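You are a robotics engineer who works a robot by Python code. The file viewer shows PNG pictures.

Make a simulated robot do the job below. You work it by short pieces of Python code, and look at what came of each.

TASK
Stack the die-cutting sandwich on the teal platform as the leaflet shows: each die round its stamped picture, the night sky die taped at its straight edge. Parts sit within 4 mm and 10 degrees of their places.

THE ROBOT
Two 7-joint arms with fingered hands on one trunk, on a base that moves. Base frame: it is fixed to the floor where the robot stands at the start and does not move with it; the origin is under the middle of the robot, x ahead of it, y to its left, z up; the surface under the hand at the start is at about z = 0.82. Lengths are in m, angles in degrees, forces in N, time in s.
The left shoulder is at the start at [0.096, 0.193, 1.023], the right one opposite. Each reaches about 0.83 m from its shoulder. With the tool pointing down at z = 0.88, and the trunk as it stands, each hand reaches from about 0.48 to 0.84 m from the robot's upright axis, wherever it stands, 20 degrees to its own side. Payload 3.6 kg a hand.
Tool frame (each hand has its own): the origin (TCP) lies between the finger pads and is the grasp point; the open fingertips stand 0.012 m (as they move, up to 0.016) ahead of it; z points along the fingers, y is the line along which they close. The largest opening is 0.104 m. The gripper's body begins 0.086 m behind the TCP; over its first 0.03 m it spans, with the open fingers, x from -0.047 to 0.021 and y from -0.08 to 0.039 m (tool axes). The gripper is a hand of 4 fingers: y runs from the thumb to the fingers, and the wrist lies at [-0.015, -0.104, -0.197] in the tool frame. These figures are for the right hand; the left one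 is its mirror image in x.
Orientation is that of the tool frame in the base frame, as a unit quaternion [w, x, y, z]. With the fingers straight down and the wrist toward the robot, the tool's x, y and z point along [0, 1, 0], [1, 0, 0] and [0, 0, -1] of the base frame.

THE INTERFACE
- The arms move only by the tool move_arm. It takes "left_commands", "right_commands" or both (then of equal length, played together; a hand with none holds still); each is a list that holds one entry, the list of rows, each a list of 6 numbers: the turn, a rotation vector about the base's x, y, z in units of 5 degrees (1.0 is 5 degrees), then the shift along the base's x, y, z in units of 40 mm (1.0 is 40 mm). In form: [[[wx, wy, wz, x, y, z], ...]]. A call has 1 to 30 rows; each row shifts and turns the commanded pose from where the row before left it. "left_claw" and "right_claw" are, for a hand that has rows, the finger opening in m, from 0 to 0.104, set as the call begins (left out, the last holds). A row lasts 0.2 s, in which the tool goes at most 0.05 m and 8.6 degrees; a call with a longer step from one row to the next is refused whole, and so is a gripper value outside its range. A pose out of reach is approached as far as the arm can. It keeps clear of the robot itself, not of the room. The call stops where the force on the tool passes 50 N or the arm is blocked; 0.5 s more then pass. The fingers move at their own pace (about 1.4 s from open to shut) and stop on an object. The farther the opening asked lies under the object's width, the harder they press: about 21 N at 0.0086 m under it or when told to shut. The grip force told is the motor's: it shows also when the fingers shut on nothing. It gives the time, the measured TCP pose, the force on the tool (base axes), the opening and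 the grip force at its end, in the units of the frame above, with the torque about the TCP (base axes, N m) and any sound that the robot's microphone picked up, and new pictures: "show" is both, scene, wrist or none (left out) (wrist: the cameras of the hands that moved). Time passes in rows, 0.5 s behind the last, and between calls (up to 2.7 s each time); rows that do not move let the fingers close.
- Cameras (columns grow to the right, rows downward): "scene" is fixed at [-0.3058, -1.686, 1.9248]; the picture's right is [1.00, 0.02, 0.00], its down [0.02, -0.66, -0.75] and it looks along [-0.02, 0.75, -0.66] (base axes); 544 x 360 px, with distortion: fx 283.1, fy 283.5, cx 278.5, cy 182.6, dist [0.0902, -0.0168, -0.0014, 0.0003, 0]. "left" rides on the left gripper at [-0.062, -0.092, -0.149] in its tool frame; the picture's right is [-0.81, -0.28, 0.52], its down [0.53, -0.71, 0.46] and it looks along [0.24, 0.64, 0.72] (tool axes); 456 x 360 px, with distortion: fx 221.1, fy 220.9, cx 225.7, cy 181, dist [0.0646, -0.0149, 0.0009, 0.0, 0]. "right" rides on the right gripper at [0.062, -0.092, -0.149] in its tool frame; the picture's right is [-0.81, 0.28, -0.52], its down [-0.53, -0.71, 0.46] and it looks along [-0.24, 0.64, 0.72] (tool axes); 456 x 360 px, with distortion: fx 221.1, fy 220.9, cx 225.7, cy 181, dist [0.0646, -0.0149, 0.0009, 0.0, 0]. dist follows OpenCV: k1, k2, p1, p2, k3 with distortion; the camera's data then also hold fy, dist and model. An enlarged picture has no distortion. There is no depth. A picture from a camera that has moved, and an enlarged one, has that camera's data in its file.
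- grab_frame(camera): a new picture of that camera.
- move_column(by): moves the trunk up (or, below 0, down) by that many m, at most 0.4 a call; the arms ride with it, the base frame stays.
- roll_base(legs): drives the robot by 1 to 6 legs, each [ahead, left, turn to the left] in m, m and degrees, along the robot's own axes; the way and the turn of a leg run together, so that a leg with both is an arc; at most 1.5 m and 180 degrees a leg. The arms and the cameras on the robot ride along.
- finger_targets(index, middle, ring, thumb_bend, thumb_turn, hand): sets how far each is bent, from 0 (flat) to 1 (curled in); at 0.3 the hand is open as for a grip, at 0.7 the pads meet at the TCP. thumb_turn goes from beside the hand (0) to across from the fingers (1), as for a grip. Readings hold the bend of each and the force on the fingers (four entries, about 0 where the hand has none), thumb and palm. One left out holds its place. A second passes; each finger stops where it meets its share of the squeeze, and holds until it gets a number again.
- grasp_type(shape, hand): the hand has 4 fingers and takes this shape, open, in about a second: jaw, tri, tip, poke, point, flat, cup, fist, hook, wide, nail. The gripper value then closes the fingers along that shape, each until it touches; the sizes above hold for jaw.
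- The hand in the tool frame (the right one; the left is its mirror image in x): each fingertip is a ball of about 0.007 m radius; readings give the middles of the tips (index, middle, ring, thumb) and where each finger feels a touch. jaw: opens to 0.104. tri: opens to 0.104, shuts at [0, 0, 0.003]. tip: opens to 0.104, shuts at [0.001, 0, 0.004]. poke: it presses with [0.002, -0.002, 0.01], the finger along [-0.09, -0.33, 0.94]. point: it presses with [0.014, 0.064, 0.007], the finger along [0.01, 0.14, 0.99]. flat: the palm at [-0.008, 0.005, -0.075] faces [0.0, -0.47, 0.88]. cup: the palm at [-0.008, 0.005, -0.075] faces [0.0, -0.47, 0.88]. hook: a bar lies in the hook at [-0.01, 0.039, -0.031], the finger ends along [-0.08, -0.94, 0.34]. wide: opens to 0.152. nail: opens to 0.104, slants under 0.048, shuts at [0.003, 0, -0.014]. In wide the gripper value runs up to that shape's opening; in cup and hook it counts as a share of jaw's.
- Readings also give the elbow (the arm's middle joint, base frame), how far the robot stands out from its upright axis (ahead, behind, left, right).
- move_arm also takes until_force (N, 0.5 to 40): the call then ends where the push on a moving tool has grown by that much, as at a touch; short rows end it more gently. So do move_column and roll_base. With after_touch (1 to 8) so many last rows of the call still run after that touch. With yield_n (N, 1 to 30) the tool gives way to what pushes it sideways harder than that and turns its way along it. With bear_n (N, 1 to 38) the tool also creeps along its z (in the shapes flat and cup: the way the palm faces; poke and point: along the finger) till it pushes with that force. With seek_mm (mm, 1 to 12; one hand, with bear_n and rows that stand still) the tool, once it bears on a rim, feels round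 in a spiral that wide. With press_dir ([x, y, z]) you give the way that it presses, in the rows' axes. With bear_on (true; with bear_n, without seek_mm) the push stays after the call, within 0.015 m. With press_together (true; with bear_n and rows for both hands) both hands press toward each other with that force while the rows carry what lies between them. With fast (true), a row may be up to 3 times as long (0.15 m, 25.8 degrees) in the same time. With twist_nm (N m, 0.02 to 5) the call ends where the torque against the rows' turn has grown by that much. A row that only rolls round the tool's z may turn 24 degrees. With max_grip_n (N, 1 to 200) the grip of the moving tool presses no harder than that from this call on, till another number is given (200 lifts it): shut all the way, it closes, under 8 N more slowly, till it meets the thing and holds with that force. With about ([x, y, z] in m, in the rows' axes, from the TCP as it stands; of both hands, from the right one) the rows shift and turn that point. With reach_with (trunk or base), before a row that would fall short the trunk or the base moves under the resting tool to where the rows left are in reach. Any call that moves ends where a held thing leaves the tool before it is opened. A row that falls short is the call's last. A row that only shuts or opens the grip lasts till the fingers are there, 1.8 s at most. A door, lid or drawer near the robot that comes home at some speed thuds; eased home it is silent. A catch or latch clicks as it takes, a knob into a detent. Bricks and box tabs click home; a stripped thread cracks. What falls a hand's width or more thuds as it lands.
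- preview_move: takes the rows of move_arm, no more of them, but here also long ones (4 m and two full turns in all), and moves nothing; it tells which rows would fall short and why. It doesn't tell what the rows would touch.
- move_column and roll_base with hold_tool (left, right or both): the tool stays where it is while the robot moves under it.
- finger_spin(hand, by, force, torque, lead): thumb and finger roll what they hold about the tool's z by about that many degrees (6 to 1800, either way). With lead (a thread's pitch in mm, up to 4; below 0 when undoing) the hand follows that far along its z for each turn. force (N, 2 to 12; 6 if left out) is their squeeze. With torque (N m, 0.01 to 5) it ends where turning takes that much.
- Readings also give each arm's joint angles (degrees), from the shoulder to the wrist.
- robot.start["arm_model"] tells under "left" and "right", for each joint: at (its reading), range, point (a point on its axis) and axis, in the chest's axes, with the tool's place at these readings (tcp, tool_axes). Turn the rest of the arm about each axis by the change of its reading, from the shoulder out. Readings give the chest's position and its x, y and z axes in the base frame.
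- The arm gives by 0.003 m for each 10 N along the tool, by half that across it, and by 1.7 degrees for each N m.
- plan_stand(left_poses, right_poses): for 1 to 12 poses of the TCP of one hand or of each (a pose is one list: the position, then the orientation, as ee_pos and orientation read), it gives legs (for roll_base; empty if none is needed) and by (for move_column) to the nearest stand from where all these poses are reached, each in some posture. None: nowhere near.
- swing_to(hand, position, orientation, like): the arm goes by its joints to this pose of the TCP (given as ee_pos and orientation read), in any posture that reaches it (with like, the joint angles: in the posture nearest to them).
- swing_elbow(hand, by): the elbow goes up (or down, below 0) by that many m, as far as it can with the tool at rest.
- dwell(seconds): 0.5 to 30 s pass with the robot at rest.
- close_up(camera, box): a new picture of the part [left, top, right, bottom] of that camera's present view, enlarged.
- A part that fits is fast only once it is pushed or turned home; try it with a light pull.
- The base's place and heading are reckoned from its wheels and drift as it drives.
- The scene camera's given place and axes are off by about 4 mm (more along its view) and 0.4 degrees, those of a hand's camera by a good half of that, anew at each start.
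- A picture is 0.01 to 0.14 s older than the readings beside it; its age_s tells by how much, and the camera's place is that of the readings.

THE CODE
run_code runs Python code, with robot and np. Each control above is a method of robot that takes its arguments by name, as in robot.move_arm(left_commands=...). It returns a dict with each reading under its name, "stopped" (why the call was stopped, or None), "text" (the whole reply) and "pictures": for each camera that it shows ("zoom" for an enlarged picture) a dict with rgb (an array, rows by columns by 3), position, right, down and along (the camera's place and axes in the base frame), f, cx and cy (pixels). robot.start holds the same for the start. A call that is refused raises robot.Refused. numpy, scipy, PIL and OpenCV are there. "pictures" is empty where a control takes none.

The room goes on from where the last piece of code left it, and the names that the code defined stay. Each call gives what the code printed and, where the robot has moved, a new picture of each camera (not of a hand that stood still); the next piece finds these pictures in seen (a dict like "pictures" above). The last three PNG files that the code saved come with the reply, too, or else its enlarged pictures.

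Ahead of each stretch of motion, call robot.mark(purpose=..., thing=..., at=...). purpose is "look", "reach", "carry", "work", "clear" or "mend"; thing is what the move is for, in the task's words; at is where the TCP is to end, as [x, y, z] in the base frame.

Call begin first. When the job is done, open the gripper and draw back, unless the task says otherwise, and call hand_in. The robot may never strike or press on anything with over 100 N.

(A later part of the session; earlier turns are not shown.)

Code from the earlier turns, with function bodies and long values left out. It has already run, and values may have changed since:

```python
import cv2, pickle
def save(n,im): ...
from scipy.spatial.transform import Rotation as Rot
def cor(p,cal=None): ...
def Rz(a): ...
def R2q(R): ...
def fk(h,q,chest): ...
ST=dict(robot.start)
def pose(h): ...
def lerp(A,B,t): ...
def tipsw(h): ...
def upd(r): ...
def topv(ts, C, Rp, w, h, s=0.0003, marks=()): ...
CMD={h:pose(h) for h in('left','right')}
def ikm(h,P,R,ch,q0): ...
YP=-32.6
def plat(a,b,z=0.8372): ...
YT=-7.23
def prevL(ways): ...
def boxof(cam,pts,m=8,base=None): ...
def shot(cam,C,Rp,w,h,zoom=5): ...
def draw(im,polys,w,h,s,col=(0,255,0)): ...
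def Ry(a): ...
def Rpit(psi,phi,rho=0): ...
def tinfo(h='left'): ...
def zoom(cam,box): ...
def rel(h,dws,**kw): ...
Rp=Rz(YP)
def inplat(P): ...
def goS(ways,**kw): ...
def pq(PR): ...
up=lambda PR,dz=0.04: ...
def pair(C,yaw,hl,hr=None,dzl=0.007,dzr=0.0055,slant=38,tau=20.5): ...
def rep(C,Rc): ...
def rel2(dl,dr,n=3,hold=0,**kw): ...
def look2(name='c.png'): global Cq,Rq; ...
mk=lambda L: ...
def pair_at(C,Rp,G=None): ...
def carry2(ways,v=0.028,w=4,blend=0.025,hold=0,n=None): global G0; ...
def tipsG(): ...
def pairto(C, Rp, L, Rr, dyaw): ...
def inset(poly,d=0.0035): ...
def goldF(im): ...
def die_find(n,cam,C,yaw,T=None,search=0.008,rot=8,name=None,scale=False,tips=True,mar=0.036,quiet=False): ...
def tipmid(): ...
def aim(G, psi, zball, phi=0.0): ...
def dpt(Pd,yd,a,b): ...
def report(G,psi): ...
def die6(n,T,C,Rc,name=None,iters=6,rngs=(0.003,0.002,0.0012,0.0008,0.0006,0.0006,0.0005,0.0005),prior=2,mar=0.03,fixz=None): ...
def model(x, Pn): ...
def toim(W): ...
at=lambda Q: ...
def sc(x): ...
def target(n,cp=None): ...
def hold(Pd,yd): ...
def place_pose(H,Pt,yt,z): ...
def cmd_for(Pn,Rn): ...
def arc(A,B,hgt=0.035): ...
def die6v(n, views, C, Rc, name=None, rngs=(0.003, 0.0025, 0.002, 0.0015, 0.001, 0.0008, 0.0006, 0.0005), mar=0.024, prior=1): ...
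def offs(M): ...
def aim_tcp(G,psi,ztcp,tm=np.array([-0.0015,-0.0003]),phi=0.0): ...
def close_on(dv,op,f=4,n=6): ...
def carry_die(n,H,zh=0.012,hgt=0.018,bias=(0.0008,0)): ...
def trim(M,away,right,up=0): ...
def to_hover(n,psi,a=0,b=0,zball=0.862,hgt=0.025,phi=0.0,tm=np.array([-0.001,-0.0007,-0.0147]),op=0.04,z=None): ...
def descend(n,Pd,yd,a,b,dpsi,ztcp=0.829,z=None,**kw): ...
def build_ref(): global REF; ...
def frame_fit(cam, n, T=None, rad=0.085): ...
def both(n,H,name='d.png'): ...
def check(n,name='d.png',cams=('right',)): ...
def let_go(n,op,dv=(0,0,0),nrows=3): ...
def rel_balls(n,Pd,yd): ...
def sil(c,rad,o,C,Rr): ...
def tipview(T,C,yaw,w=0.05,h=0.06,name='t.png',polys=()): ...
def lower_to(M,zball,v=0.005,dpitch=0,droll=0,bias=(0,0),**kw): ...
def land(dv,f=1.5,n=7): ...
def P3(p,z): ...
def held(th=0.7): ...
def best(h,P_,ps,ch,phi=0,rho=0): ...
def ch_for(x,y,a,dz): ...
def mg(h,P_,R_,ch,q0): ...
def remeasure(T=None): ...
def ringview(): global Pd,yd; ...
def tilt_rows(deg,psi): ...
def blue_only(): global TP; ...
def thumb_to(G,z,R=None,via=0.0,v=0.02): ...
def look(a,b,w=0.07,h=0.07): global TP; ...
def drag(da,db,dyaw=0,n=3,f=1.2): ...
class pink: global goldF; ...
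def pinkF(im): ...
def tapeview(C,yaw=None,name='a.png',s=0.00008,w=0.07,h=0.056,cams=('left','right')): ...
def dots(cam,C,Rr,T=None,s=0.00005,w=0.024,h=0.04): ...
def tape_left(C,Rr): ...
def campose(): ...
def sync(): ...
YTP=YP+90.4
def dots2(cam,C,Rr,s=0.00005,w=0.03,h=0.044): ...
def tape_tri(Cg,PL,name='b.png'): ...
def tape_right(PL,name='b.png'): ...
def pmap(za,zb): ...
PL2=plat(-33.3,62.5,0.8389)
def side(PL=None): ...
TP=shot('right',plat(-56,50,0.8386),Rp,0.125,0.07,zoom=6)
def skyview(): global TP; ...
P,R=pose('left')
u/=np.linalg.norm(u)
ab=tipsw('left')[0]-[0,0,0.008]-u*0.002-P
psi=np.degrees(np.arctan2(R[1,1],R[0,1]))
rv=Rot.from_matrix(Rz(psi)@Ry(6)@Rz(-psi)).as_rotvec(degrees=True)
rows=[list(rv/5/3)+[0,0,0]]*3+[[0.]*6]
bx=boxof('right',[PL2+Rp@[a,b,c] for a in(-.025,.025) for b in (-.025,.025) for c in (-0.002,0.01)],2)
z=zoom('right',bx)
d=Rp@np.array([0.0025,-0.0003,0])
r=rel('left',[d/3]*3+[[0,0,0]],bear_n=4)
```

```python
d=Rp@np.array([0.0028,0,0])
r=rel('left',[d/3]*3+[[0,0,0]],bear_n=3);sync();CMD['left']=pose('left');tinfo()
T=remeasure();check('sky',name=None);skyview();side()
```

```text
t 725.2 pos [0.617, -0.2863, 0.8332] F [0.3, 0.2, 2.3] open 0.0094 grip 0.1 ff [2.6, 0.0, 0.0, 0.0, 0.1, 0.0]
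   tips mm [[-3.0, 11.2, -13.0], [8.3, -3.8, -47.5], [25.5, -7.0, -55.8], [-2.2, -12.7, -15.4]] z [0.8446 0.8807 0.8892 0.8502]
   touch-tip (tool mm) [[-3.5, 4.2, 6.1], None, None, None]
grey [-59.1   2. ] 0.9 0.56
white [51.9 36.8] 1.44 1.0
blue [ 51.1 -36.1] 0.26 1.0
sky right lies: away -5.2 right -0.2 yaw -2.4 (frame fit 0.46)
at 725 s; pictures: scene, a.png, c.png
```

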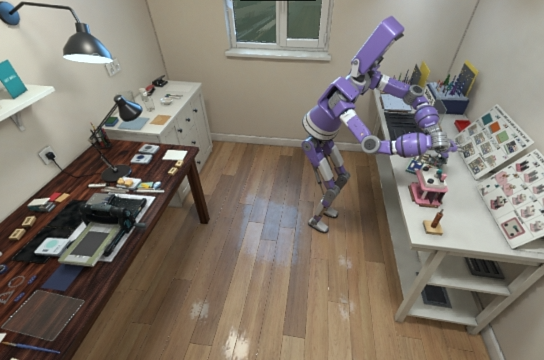

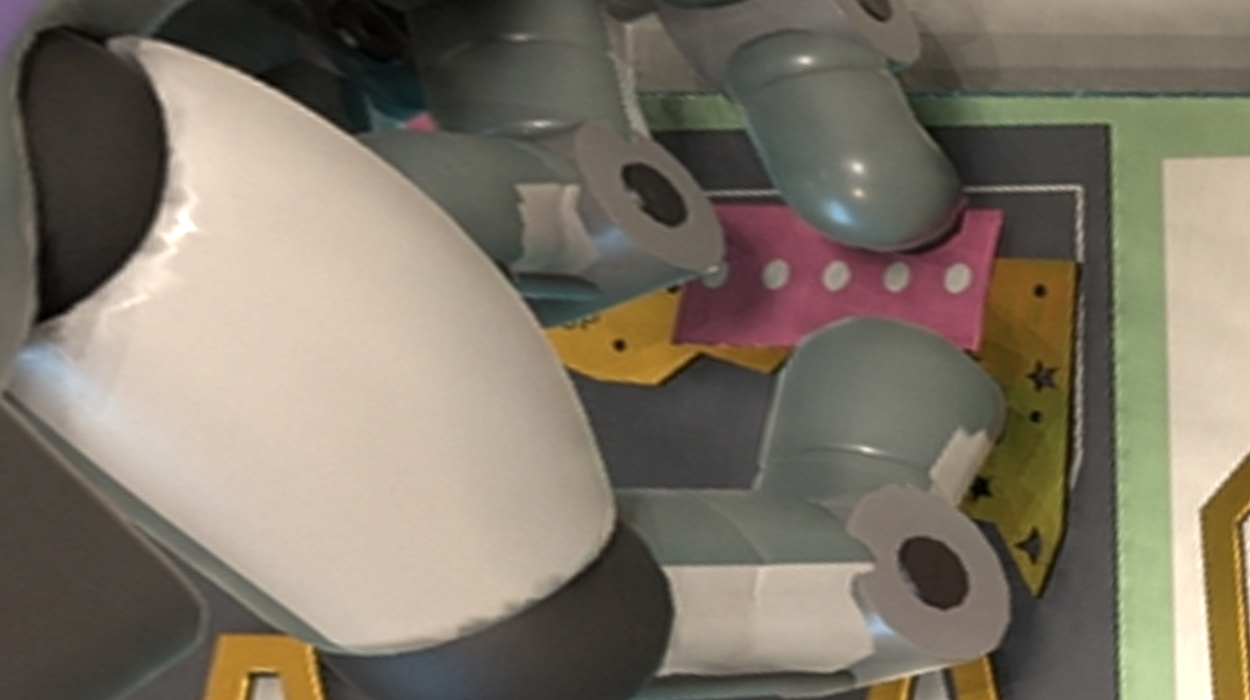

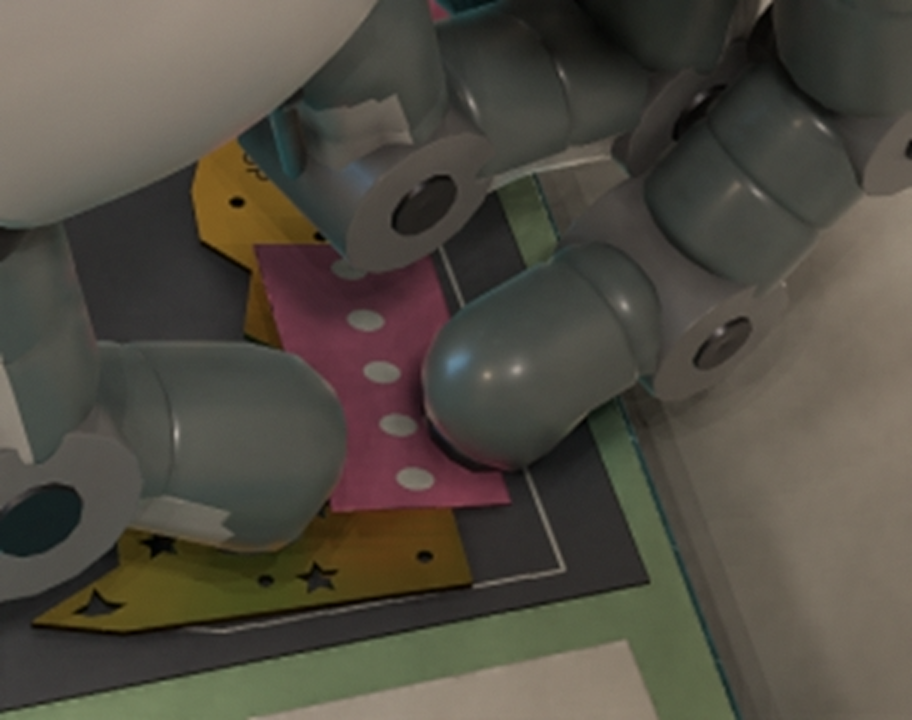

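```python
robot.mark(purpose='clear',thing='tape',at=[0.617,-0.2863,0.86])
r=rel('left',[[0,0,0.002],[0,0,0.004],[0,0,0.010],[0,0,0.012]]);sync();CMD['left']=pose('left');tinfo()
T=remeasure();check('sky',name=None);skyview()
save('b.png',topv(T,plat(0,0,0.8377),Rp,0.25,0.18,0.00025))
TL=shot('left',plat(-56,55,0.8386),Rp,0.125,0.06,zoom=5);save('c.png',np.uint8(np.clip(topv(TL,plat(-56,50,0.8386),Rp,0.125,0.07,0.0001)*1.2,0,255)))
```

```text
t 726.5 pos [0.6156, -0.2853, 0.8598] F [0.2, 0.9, -0.6] open 0.01 grip 0.2 ff [0.1, 0.1, 0.0, 0.0, 0.0, 0.1]
   tips mm [[-3.0, 11.2, -13.0], [8.3, -3.8, -47.5], [25.5, -7.0, -55.8], [-1.7, -13.0, -15.3]] z [0.8712 0.9073 0.9159 0.8767]
   touch-tip (tool mm) [None, None, None, None]
grey [-59.2   1.9] 0.88 0.51
white [51.9 36.7] 1.44 1.0
blue [ 51.1 -36.1] 0.25 1.0
sky right lies: away -5.2 right -0.3 yaw -2.5 (frame fit 0.50)
at 727 s; pictures: scene, left, a.png, b.png, c.png
```

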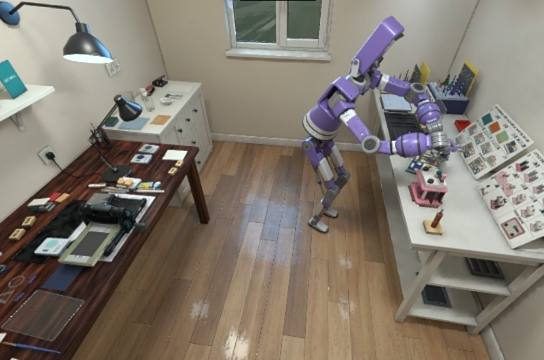

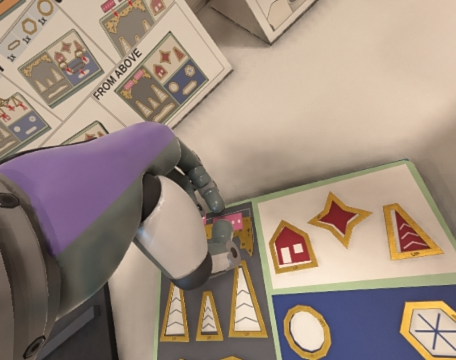

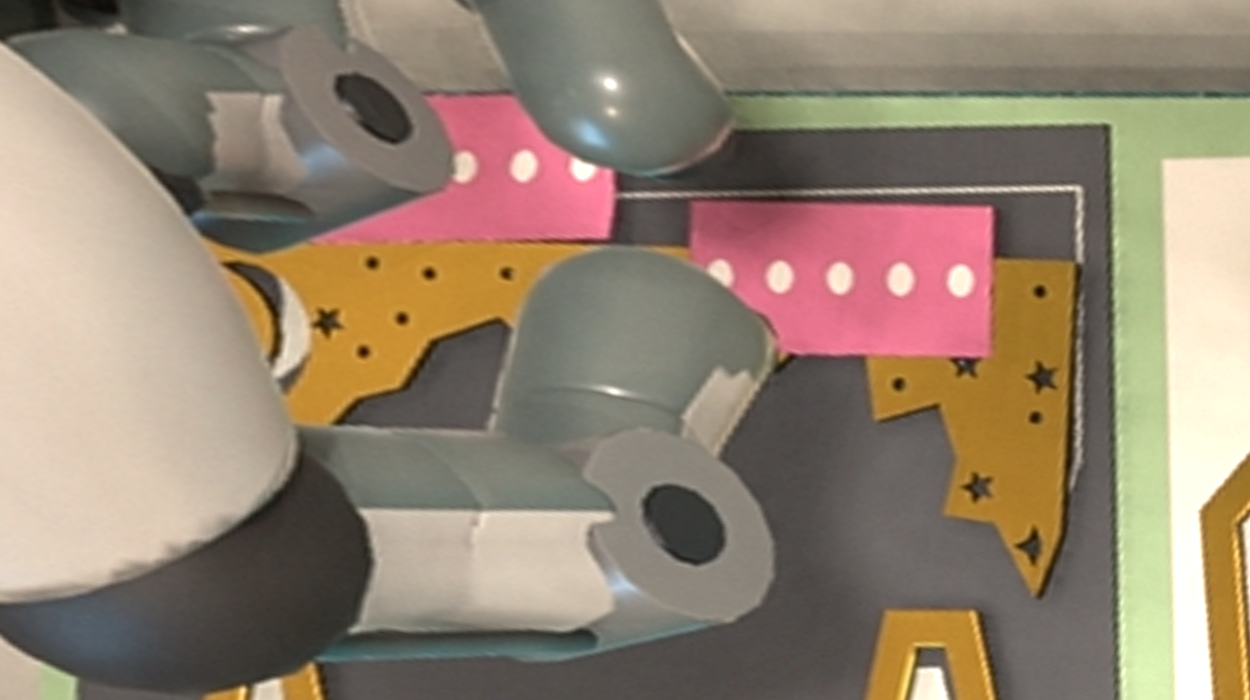

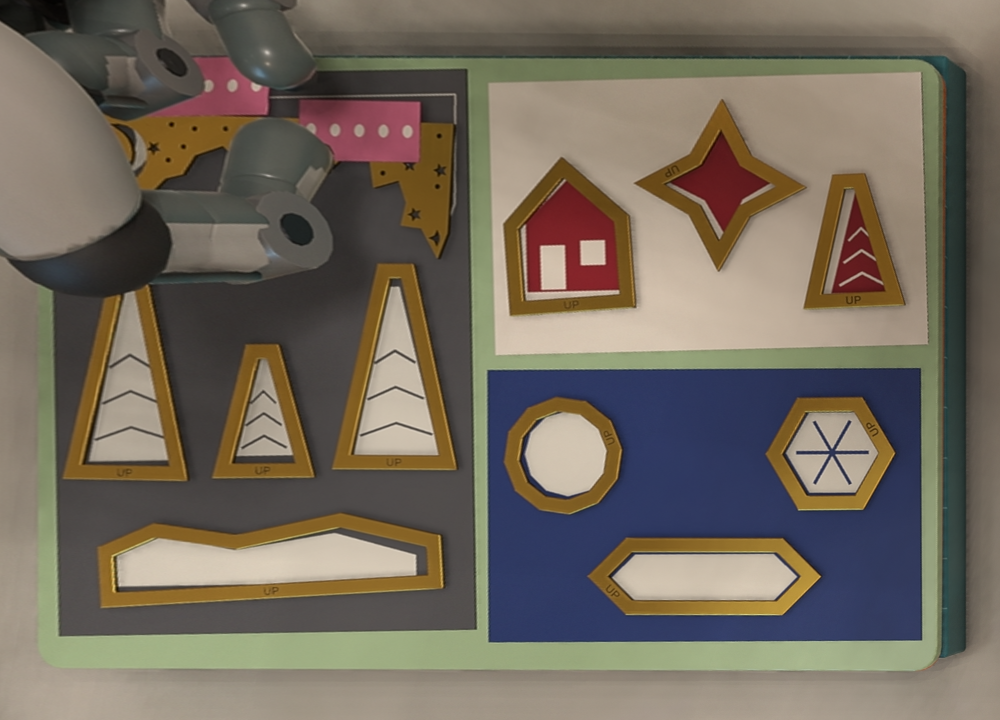

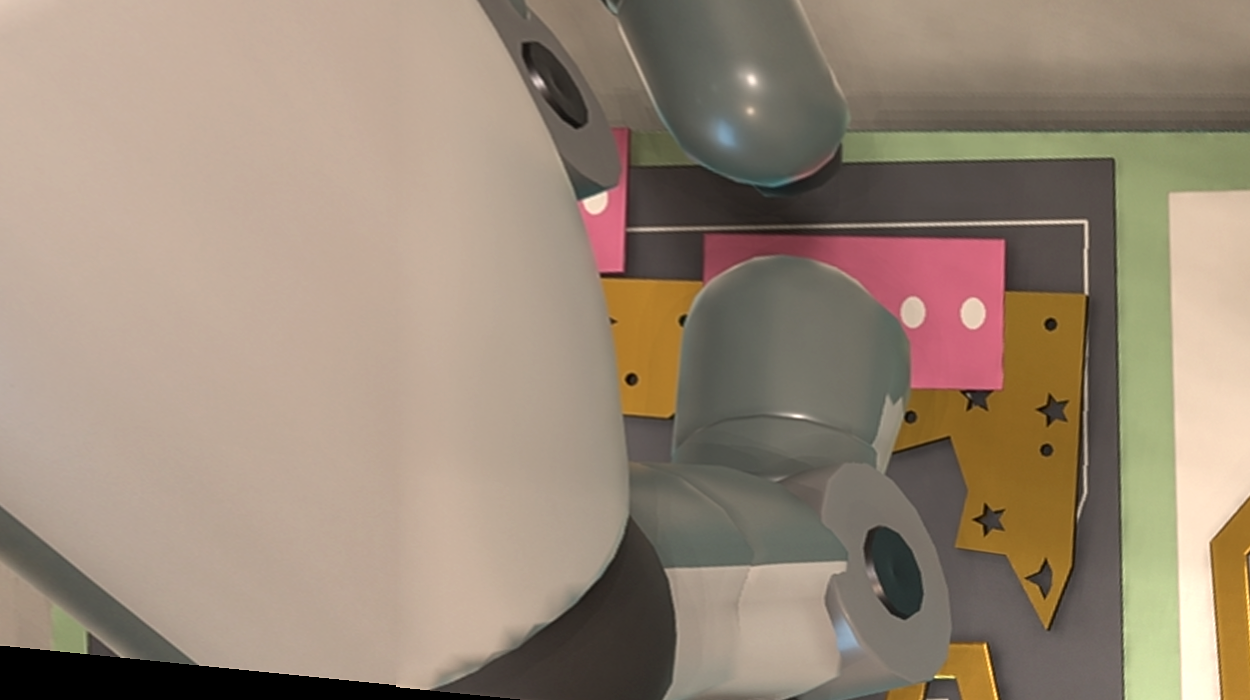

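```python
import inspect
skyview()
side(plat(-72,68,0.839))
T=shot('right',plat(0,0,0.8372),Rp,0.29,0.22,zoom=6)
im=topv(T,plat(0,0,0.8372),Rp,0.29,0.22,0.00025);save('b.png',np.uint8(np.clip(im*1.3,0,255)))
tinfo();print(CMD)
```

```text
t 726.5 pos [0.6156, -0.2853, 0.8598] F [0.2, 0.9, -0.6] open 0.01 grip 0.2 ff [0.1, 0.1, 0.0, 0.0, 0.0, 0.1]
   tips mm [[-3.0, 11.2, -13.0], [8.3, -3.8, -47.5], [25.5, -7.0, -55.8], [-1.7, -13.0, -15.3]] z [0.8712 0.9073 0.9159 0.8767]
   touch-tip (tool mm) [None, None, None, None]
{'left': (array([ 0.6156, -0.2853,  0.8598]), array([[ 0.256 ,  0.9575, -0.133 ],
       [ 0.9667, -0.2544,  0.029 ],
       [-0.0061, -0.136 , -0.9907]])), 'right': (array([ 0.5173, -0.4438,  1.0251]), array([[-0.3303,  0.9424,  0.0524],
       [ 0.8819,  0.2884,  0.3728],
       [ 0.3363,  0.1694, -0.9264]]))}
at 727 s; pictures: a.png, c.png, b.png
```

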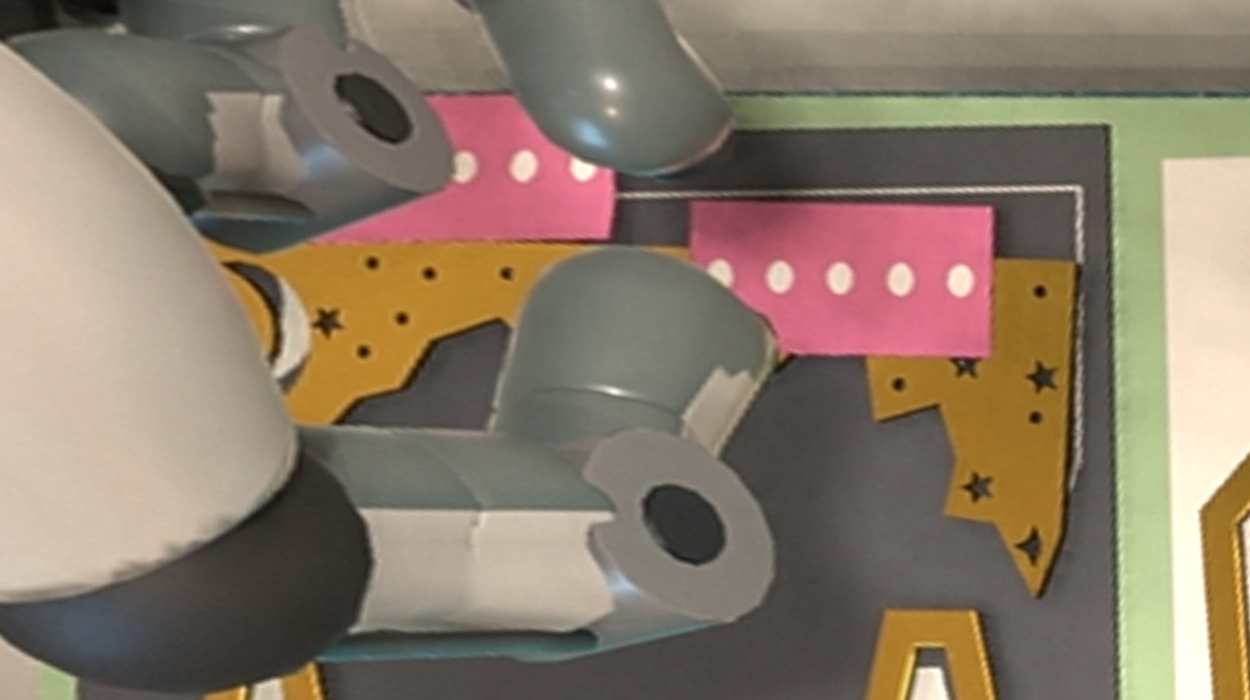

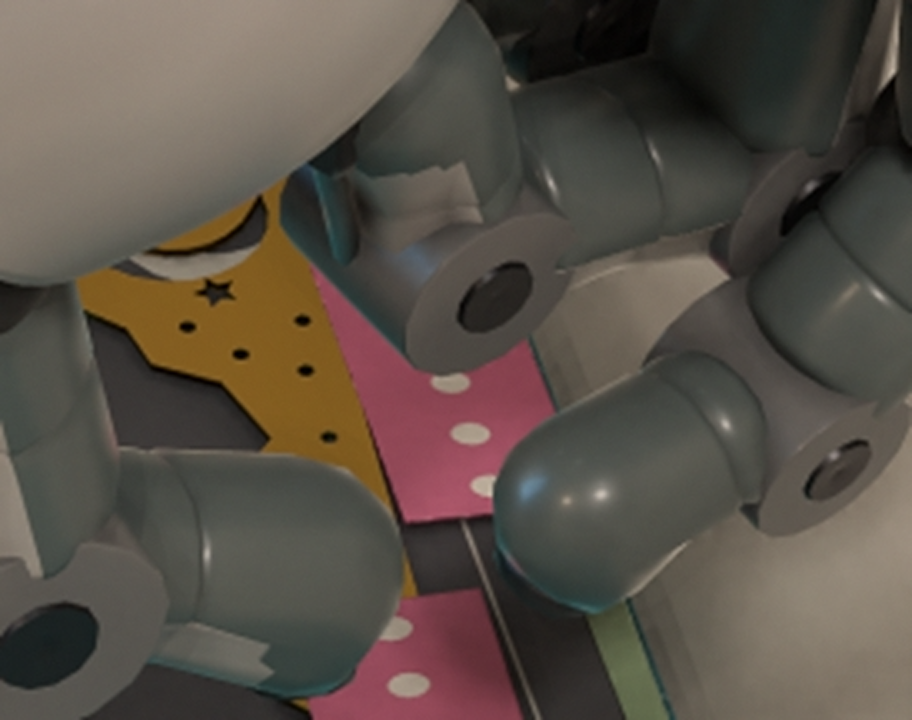

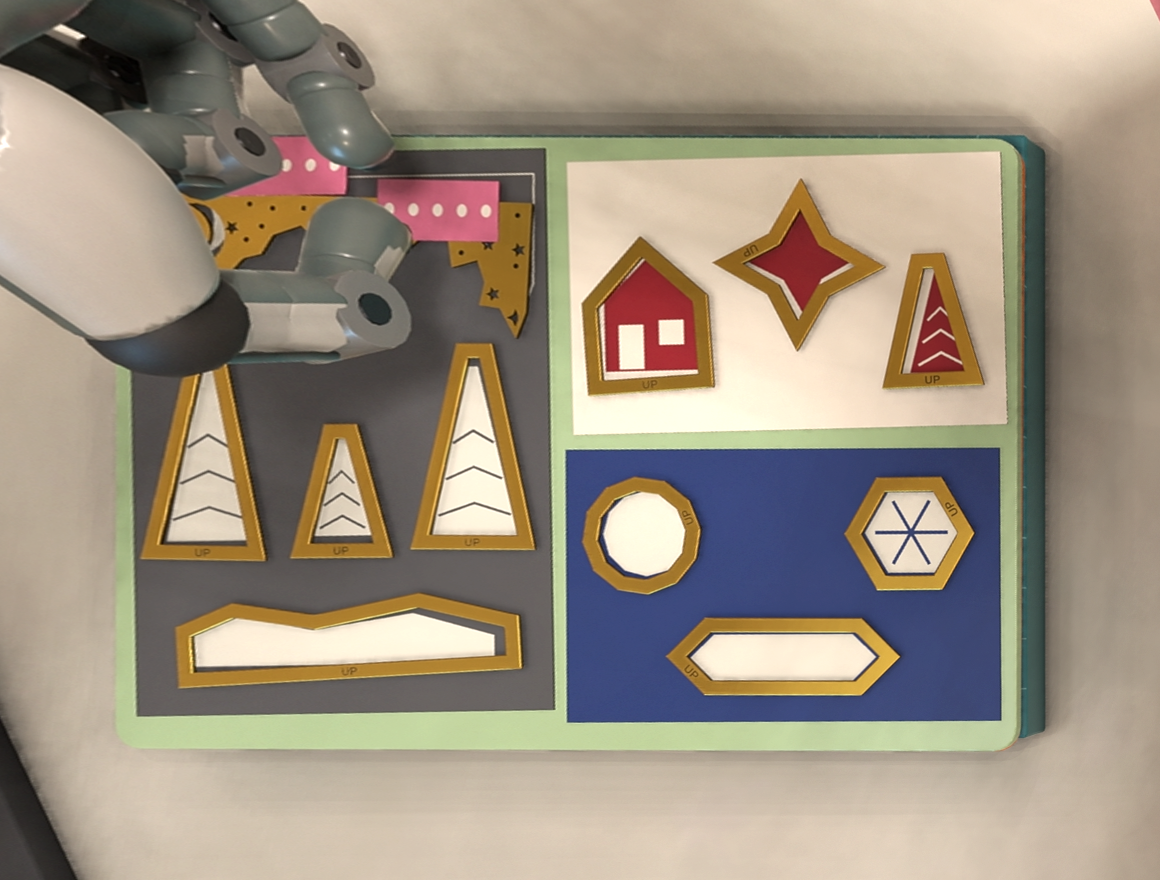

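```python
C1=plat(-72,70,0.8377)
for psi in (-122.6,-112,-102,57.4,67,77):
    R=Rpit(psi,0)
    P0,R0=CMD['left']
    ways=lerp((P0,R0),(C1+[0,0,0.02],R),1) if False else None
    print('psi',psi)
    mid=(P0+[0,0,0.01],Rpit((psi-15)/2,3))
    try: prevL([mid,(C1+[0,0,0.02],R),(C1+[0,0,-0.005],R)])
    except Exception as e: print(e)
```

```text
psi -122.6
left hand would fall short: row 2, 3 (row 2: the arm is stretched; short by 0.009 m and 8.0 degrees; the last pose is in reach with the trunk moved by -0.05 m; with reach_with the robot looks for a place from which the rows are in reach)
psi -112
left hand would fall short: row 3 (row 3: the arm is stretched; short by 0.016 m and 0.0 degrees; the last pose is in reach with the trunk moved by -0.15 m; with reach_with the robot looks for a place from which the rows are in reach)
psi -102
every row is in reach
psi 57.4
left hand would fall short: row 2, 3 (row 2: the arm is stretched; short by 0.008 m and 5.0 degrees; the last pose is in reach with the trunk moved by -0.05 m; with reach_with the robot looks for a place from which the rows are in reach)
psi 67
left hand would fall short: row 2, 3 (row 2: the arm is stretched; short by 0.018 m and 13.0 degrees; the last pose is in reach with the trunk moved by -0.1 m; with reach_with the robot looks for a place from which the rows are in reach)
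psi 77
left hand would fall short: row 2, 3 (row 2: the arm is stretched; short by 0.027 m and 22.0 degrees; the last pose is in reach with the trunk moved by -0.15 m; with reach_with the robot looks for a place from which the rows are in reach)
at 727 s; pictures: scene
```

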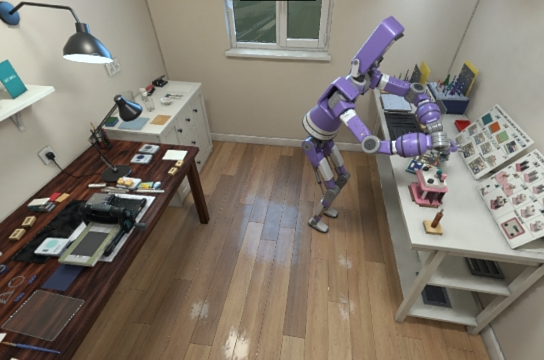

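```python
chn=(np.array(ST['chest position']),np.array(ST['chest axes']).T)
ql=ST['left_joint angles'];qr=ST['right_joint angles']
p,Rc,_,_=fk('left',ql,chn);print('fk check',np.round(p-pose('left')[0],4))
print('YT',YT,'YTP',YTP,'YP',YP)
for dz in (0,-0.05,-0.09,-0.14,-0.19):
    ch=(chn[0]+[0,0,dz],chn[1]);q=ql;out=[]
    for psi in (-15,-40,-65,-90,-105,-115,-125):
        q,e,m,pts=ikm('left',C1+[0,0,-0.005],Rpit(psi,0),ch,q);out.append((psi,round(e*1000,1),int(m.min()),int(m.argmin())))
        if psi==-115: qq=np.round(q);el=np.round(pts[3],3)
    q2,e2,m2,pts2=ikm('right',*pose('right'),ch,qr)
    print(dz,out,'\n   q',qq,'elbow',el,'right',round(e2*1000,1),int(m2.min()),int(m2.argmin()),np.round(pts2[3],3))
print(robot.plan_stand(left_poses=[list(C1+[0,0,-0.008])+list(R2q(Rpit(-115,0)))])['text'][:400])
```

```text
fk check [ 0.0023 -0.0012 -0.001 ]
YT -7.23 YTP 57.800000000000004 YP -32.6
0 [(-15, np.float64(0.0), 43, 5), (-40, np.float64(0.0), 48, 1), (-65, np.float64(0.0), 49, 1), (-90, np.float64(0.0), 42, 1), (-105, np.float64(0.0), 29, 3), (-115, np.float64(9.3), 16, 3), (-125, np.float64(27.5), 1, 3)] 
   q [ 89.   7. -34.  18.  72. -76. -88.] elbow [ 0.473 -0.019  1.105] right 0.0 38 5 [ 0.149 -0.472  1.105]
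-0.05 [(-15, np.float64(0.0), 37, 5), (-40, np.float64(0.0), 50, 5), (-65, np.float64(0.0), 51, 1), (-90, np.float64(0.0), 46, 1), (-105, np.float64(0.0), 40, 1), (-115, np.float64(0.0), 24, 3), (-125, np.float64(14.5), 0, 3)] 
   q [ 92.  11. -41.  26.  78. -80. -81.] elbow [ 0.483 -0.005  1.066] right 0.0 35 5 [ 0.155 -0.478  1.082]
-0.09 [(-15, np.float64(0.0), 34, 5), (-40, np.float64(0.0), 47, 5), (-65, np.float64(0.0), 53, 1), (-90, np.float64(0.0), 47, 5), (-105, np.float64(0.0), 39, 5), (-115, np.float64(0.0), 32, 5), (-125, np.float64(4.9), 11, 3)] 
   q [ 93.  14. -45.  35.  82. -82. -74.] elbow [0.493 0.011 1.033] right 0.0 33 5 [ 0.162 -0.48   1.065]
-0.14 [(-15, np.float64(0.0), 30, 5), (-40, np.float64(0.0), 43, 5), (-65, np.float64(0.0), 49, 5), (-90, np.float64(0.0), 43, 5), (-105, np.float64(0.0), 35, 5), (-115, np.float64(0.0), 29, 5), (-125, np.float64(0.0), 14, 3)] 
   q [ 97.  17. -48.  40.  86. -85. -68.] elbow [0.501 0.019 1.003] right 0.0 29 5 [ 0.172 -0.479  1.047]
-0.19 [(-15, np.float64(0.0), 27, 5), (-40, np.float64(0.0), 39, 5), (-65, np.float64(0.0), 45, 5), (-90, np.float64(0.0), 39, 5), (-105, np.float64(0.0), 32, 5), (-115, np.float64(0.0), 26, 5), (-125, np.float64(0.0), 18, 3)] 
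   q [102.  18. -49.  41.  88. -89. -65.] elbow [0.506 0.02  0.979] right 0.0 25 5 [ 0.184 -0.473  1.031]
legs: [[0.15, 0.0, 0.0]]
by: 0.0
at 727 s; pictures: scene
```

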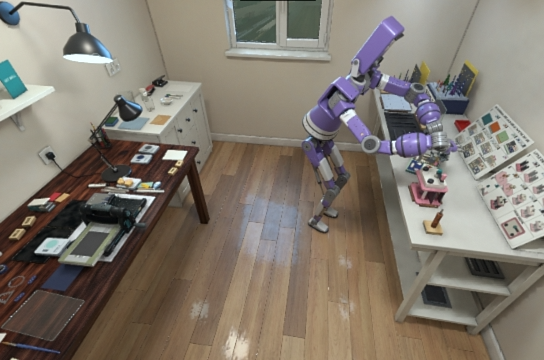

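```python
t=tipsw('left')
ims=[]
for cam in ('left','right'):
    bx=boxof(cam,[p+np.array([a,b,c]) for p in (t[0],t[3]) for a in(-.012,.012) for b in (-.012,.012) for c in (-0.012,0.012)],2)
    z=zoom(cam,bx);im=z['rgb'];ims.append(cv2.resize(im,(int(im.shape[1]*600/im.shape[0]),600),interpolation=cv2.INTER_CUBIC))
save('a.png',np.uint8(np.clip(np.hstack(ims)*1.5,0,255)))
Tl=shot('left',plat(-66,62,0.838),Rp,0.11,0.06,zoom=6);im=topv(Tl,plat(-66,62,0.838),Rp,0.11,0.06,0.0001);save('b.png',np.uint8(np.clip(im*1.5,0,255)))
print(cor(Tl[0])['position'],inplat(cor(Tl[0])['position']),inplat(cor(TP[0])['position']))
```

```text
[ 0.5333 -0.3276  1.0172] [ 57.   -0.3 180. ] [251.5 -31.7 332.7]
at 727 s; pictures: a.png, b.png
```

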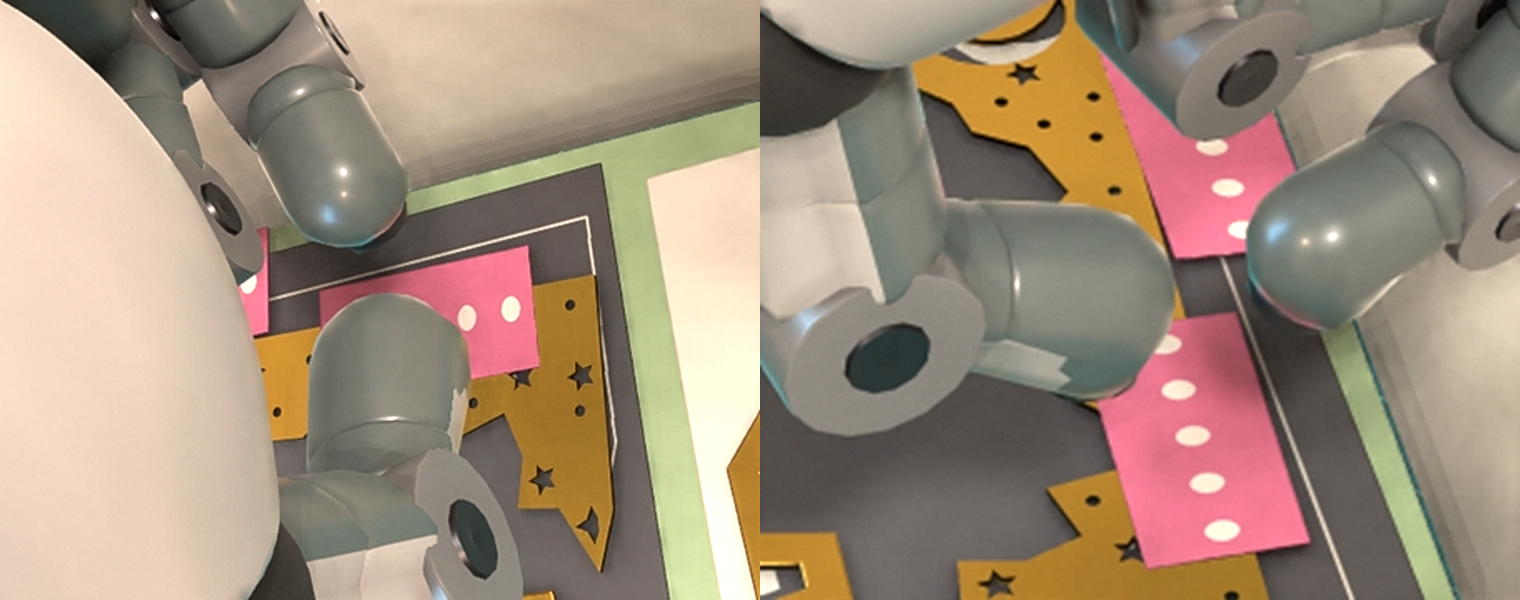

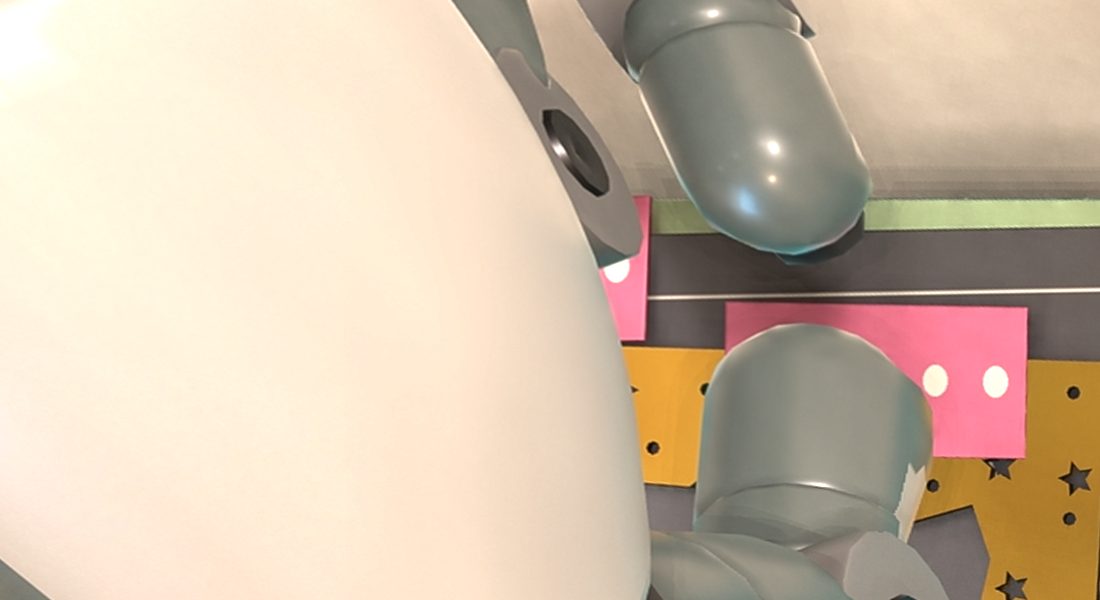

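```python
robot.mark(purpose="mend",thing="left tape",at=np.round(pose('left')[0],3).tolist())
P0={h:pose(h) for h in CMD}
r=upd(robot.move_column(by=-0.15,hold_tool='both'));print(r['stopped'])
for h in CMD:
    CMD[h]=pose(h);print(h,np.round((pose(h)[0]-P0[h][0])*1000,1),ST[h+'_joint angles'],ST[h+'_elbow'])
print(ST['chest position'],ST['chest axes'],ST['robot x, y, heading'])
C1=plat(-72,70.3,0.8377)
for psi in (-113,-120):
    prevL([(CMD['left'][0]+[0,0,0.005],Rpit(-65,3)),(C1+[0,0,0.015],Rpit(psi,0)),(C1+[0,0,-0.008],Rpit(psi,0)),(C1+[0,0,0.0]-Rp[:,0]*0.012,Rpit(psi,0))])
```

```text
None
left [ 3.1 -0.2  1.6] [124.5, 25.4, -89.6, 88.4, 61.3, -85.0, 80.9] [0.5414, 0.0405, 1.0667]
right [0.  0.2 0.4] [106.5, 27.8, -25.6, 72.3, 84.5, -94.5, -9.7] [0.1975, -0.4856, 1.0071]
[0.121, -0.0529, 1.0784] [[0.7032, -0.4312, -0.5653], [0.5228, 0.8525, 0.0], [0.4819, -0.2955, 0.8249]] [0.0577, -0.0145, -31.5]
every row is in reach
every row is in reach
at 729 s; pictures: scene
```

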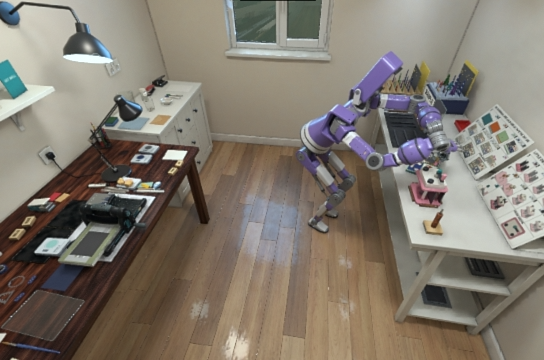

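```python
PSI=-115.0
C1=plat(-72.5,70.3,0.8377)
R1=Rpit(PSI,0);Pn=np.r_[C1[:2],0.848]-R1@np.array([-0.0005,-0.0003,0])
robot.mark(purpose="mend",thing="left tape",at=np.round(Pn,3).tolist())
mid=((CMD['left'][0]+Pn)/2+[0,0,0.004],Rpit(-65,3))
r=goS([mid,(Pn,R1)],blend=0.01,v=0.02,w=7.5,left_claw=0.029,hold=1)
sync();tinfo();print(ST['left_joint angles'],np.round([inplat(t) for t in tipsw('left')[[0,3]]],1))
T=remeasure()
skyview()
Tl=shot('left',plat(-66,62,0.838),Rp,0.11,0.06,zoom=6);im=topv(Tl,plat(-66,62,0.838),Rp,0.11,0.06,0.0001);save('b.png',np.uint8(np.clip(im*1.5,0,255)))
```

```text
left rows 16 err mm [-0.5  0.6 -1.1] deg [-0.06  0.25 -0.18]
t 732.8 pos [0.6612, -0.258, 0.846] F [0.3, 0.8, 0.4] open 0.0288 grip 0.0 ff [0.0, 0.1, 0.0, 0.0, 0.1, 0.0]
   tips mm [[-1.6, 22.6, -12.8], [8.3, -3.8, -47.5], [25.5, -7.0, -55.8], [-2.1, -22.5, -15.1]] z [0.8589 0.8935 0.9017 0.8611]
   touch-tip (tool mm) [None, None, None, None]
[115.3, 28.7, -74.6, 56.6, 109.1, -75.0, -60.4] [[-48.   71.3  21.7]
 [-92.6  65.   23.9]]
grey [-59.3   1.9] 0.91 0.75
white [51.9 36.7] 1.42 1.0
blue [ 51.1 -36.3] 0.26 1.0
at 733 s; pictures: scene, left, a.png, b.png
```

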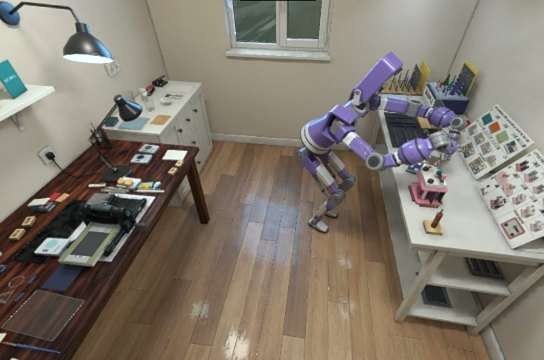

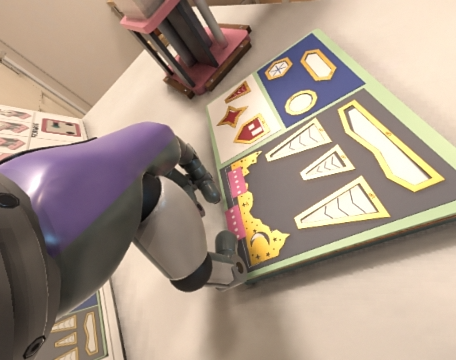

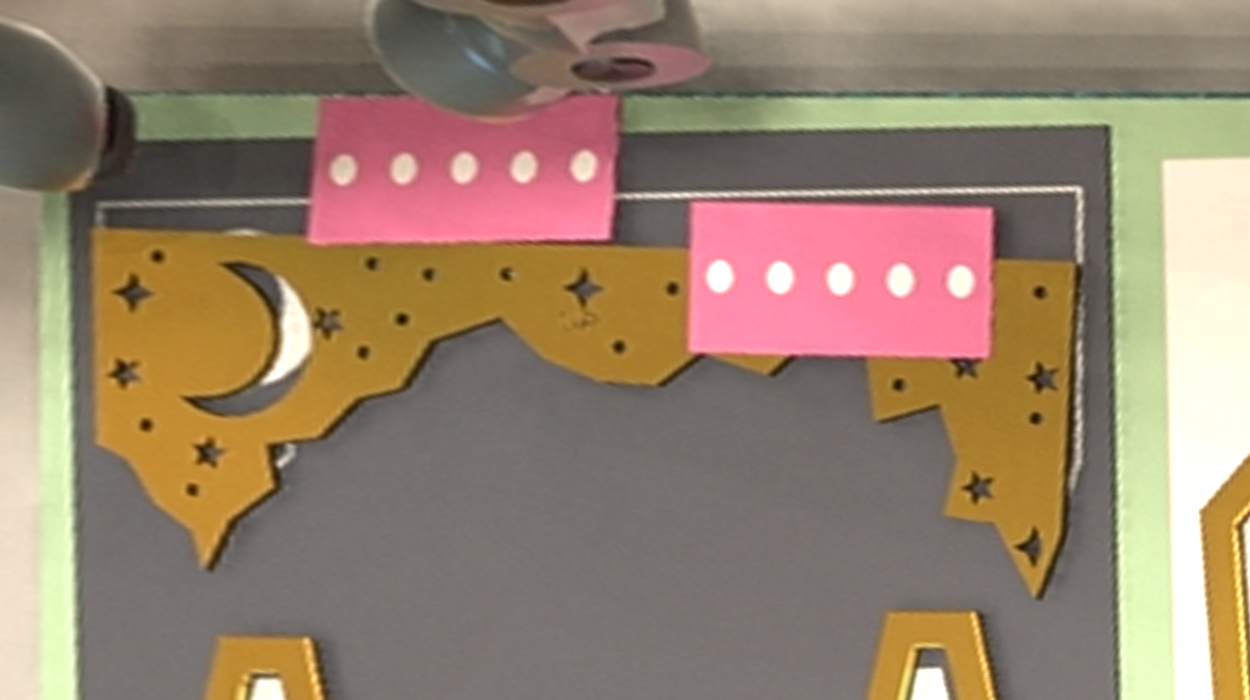

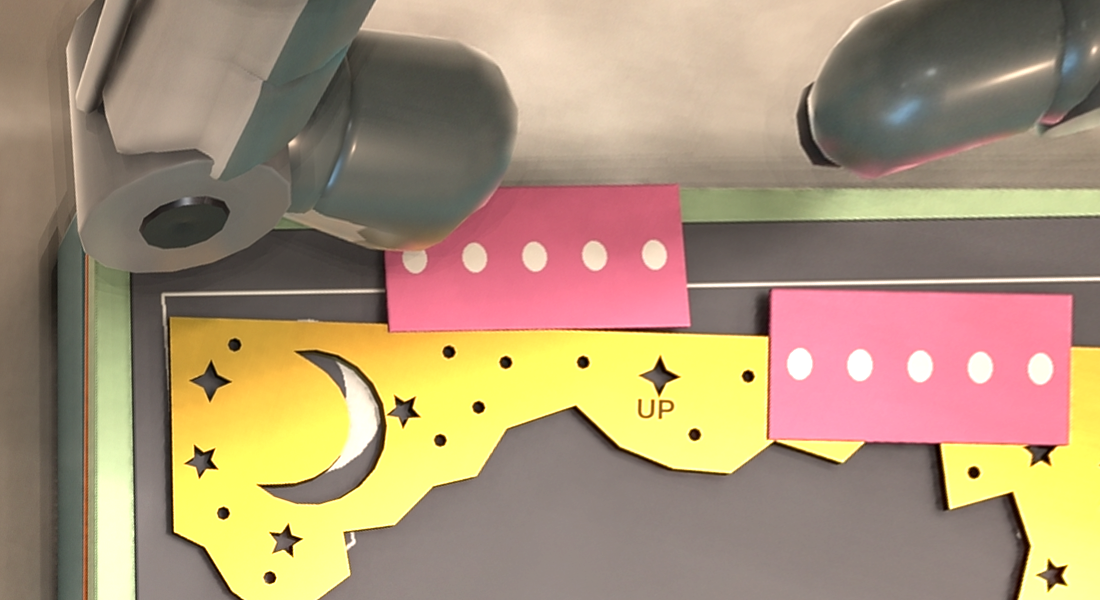

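```python
def tv2(CL,CR,name='a.png',w=0.075,h=0.04,s=0.00008):
    ims=[]
    for cam,C in (('left',CL),('right',CR)):
        T=shot(cam,C,Rp,w,h,zoom=6);im=topv(T,C,Rp,w,h,s);im=np.uint8(np.clip(im*(1.25 if cam=='left' else 1.6),0,255));o=cor(T[0])['position'];t=tipsw('left')+(C-CL)
        draw(im,[sil(t[0],0.0072,o,C,Rp),sil(t[3],0.0086,o,C,Rp)],w,h,s,(0,255,0))
        for p in t[[0,3]]:
            q=(p-C)@Rp;cv2.drawMarker(im,(int((w/2-q[1])/s),int((h/2-q[0])/s)),(0,255,255),cv2.MARKER_CROSS,14,1)
        ims.append(im)
    save(name,np.vstack(ims))
t=tipsw('left');m=(t[0]+t[3])/2
d=plat(-68.6,66.8)-m;d[2]=(0.8377+0.0075+0.0035)-t[0][2]
print(np.round(d*1000,1))
robot.mark(purpose="mend",thing="left tape",at=np.round(pose('left')[0]+d,3).tolist())
r=goS([(CMD['left'][0]+d,CMD['left'][1])],v=0.005,hold=1,until_force=2)
sync();tinfo();print(np.round([inplat(t) for t in tipsw('left')[[0,3]]],1))
tv2(plat(-67.5,66.3,0.8383),plat(-72.3,68.2,0.8383))
```

```text
[ -2.   -0.7 -10.2]
left rows 4 err mm [-0.7 -0.3 -2.1] deg [ 0.16  0.2  -0.18]
t 734.0 pos [0.6602, -0.2588, 0.8371] F [0.4, 0.2, -0.2] open 0.0288 grip 0.0 ff [0.1, 0.0, 0.1, 0.1, 0.0, 0.1]
   tips mm [[-1.6, 22.6, -12.8], [8.3, -3.8, -47.5], [25.5, -7.0, -55.8], [-2.1, -22.5, -15.1]] z [0.8499 0.8846 0.8928 0.8522]
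   touch-tip (tool mm) [None, None, None, None]
[[-46.7  71.   12.7]
 [-91.4  64.5  15. ]]
at 734 s; pictures: scene, left, a.png
```

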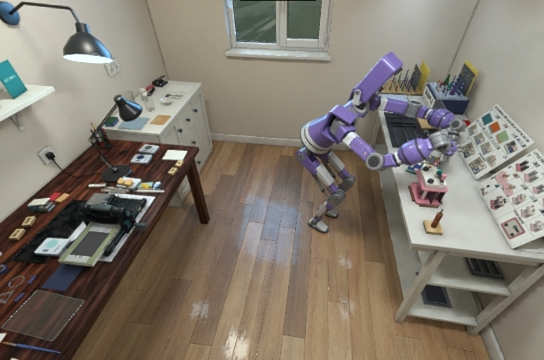

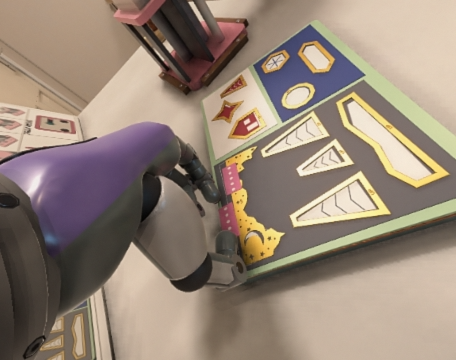

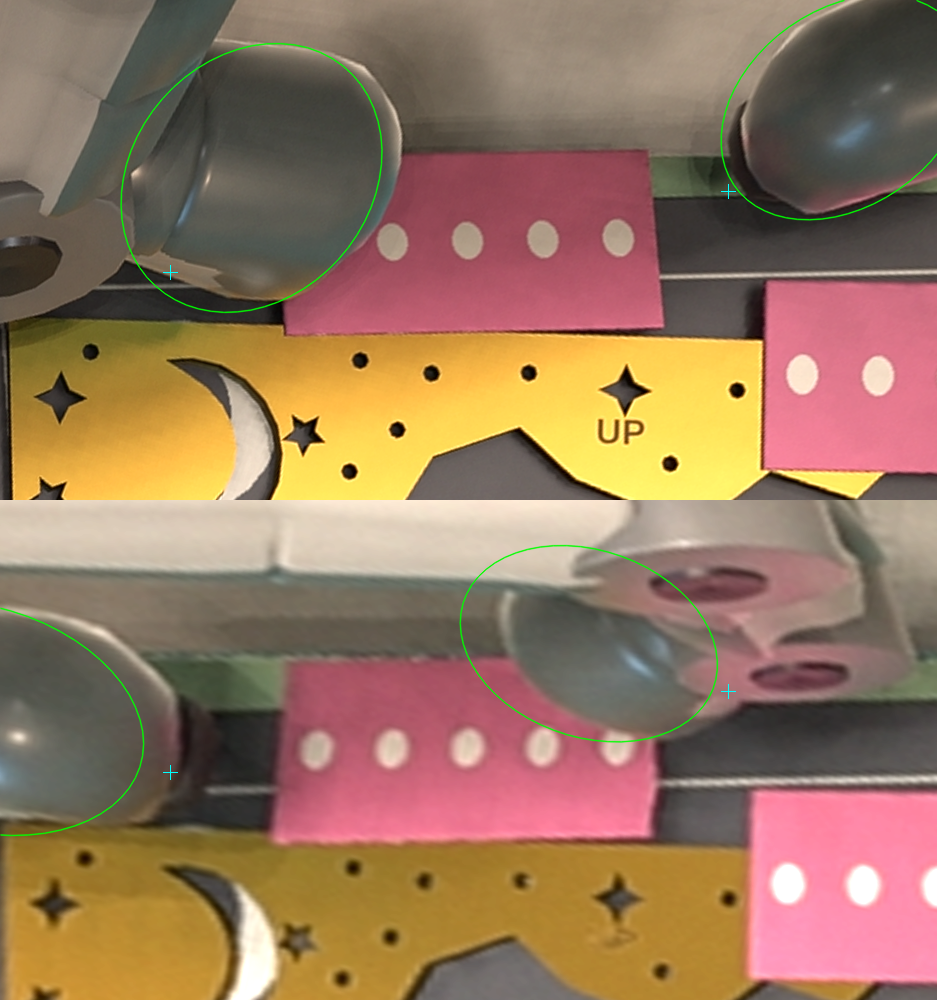

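```python
PSI=-123.0
d=Rp@np.array([-0.0011,0.0008,0.0])
W=(CMD['left'][0]+d,Rpit(PSI,0))
r=prevL([W,(W[0]-[0,0,0.008],W[1])])
robot.mark(purpose="mend",thing="left tape",at=np.round(W[0],3).tolist())
r=goS([W],v=0.005,w=3,hold=1,until_force=2)
sync();tinfo();print(np.round([inplat(t) for t in tipsw('left')[[0,3]]],1),ST['left_joint angles'])
tv2(plat(-67.5,66.3,0.8383),plat(-72.3,68.2,0.8383))
```

```text
every row is in reach
left rows 5 err mm [-0.   0.7 -2.9] deg [-0.19  0.17 -0.35]
t 735.4 pos [0.6597, -0.2566, 0.8351] F [0.2, -0.2, 1.2] open 0.0288 grip 0.1 ff [0.1, 0.0, 0.0, 0.1, 0.0, 0.0]
   tips mm [[-1.6, 22.6, -12.8], [8.3, -3.8, -47.5], [25.5, -7.0, -55.8], [-2.1, -22.5, -15.1]] z [0.848  0.8826 0.8908 0.8501]
   touch-tip (tool mm) [None, None, None, None]
[[-48.4  66.1  10.8]
 [-93.5  66.2  12.9]] [114.7, 24.9, -73.4, 49.3, 110.2, -80.6, -71.1]
at 735 s; pictures: scene, left, a.png
```

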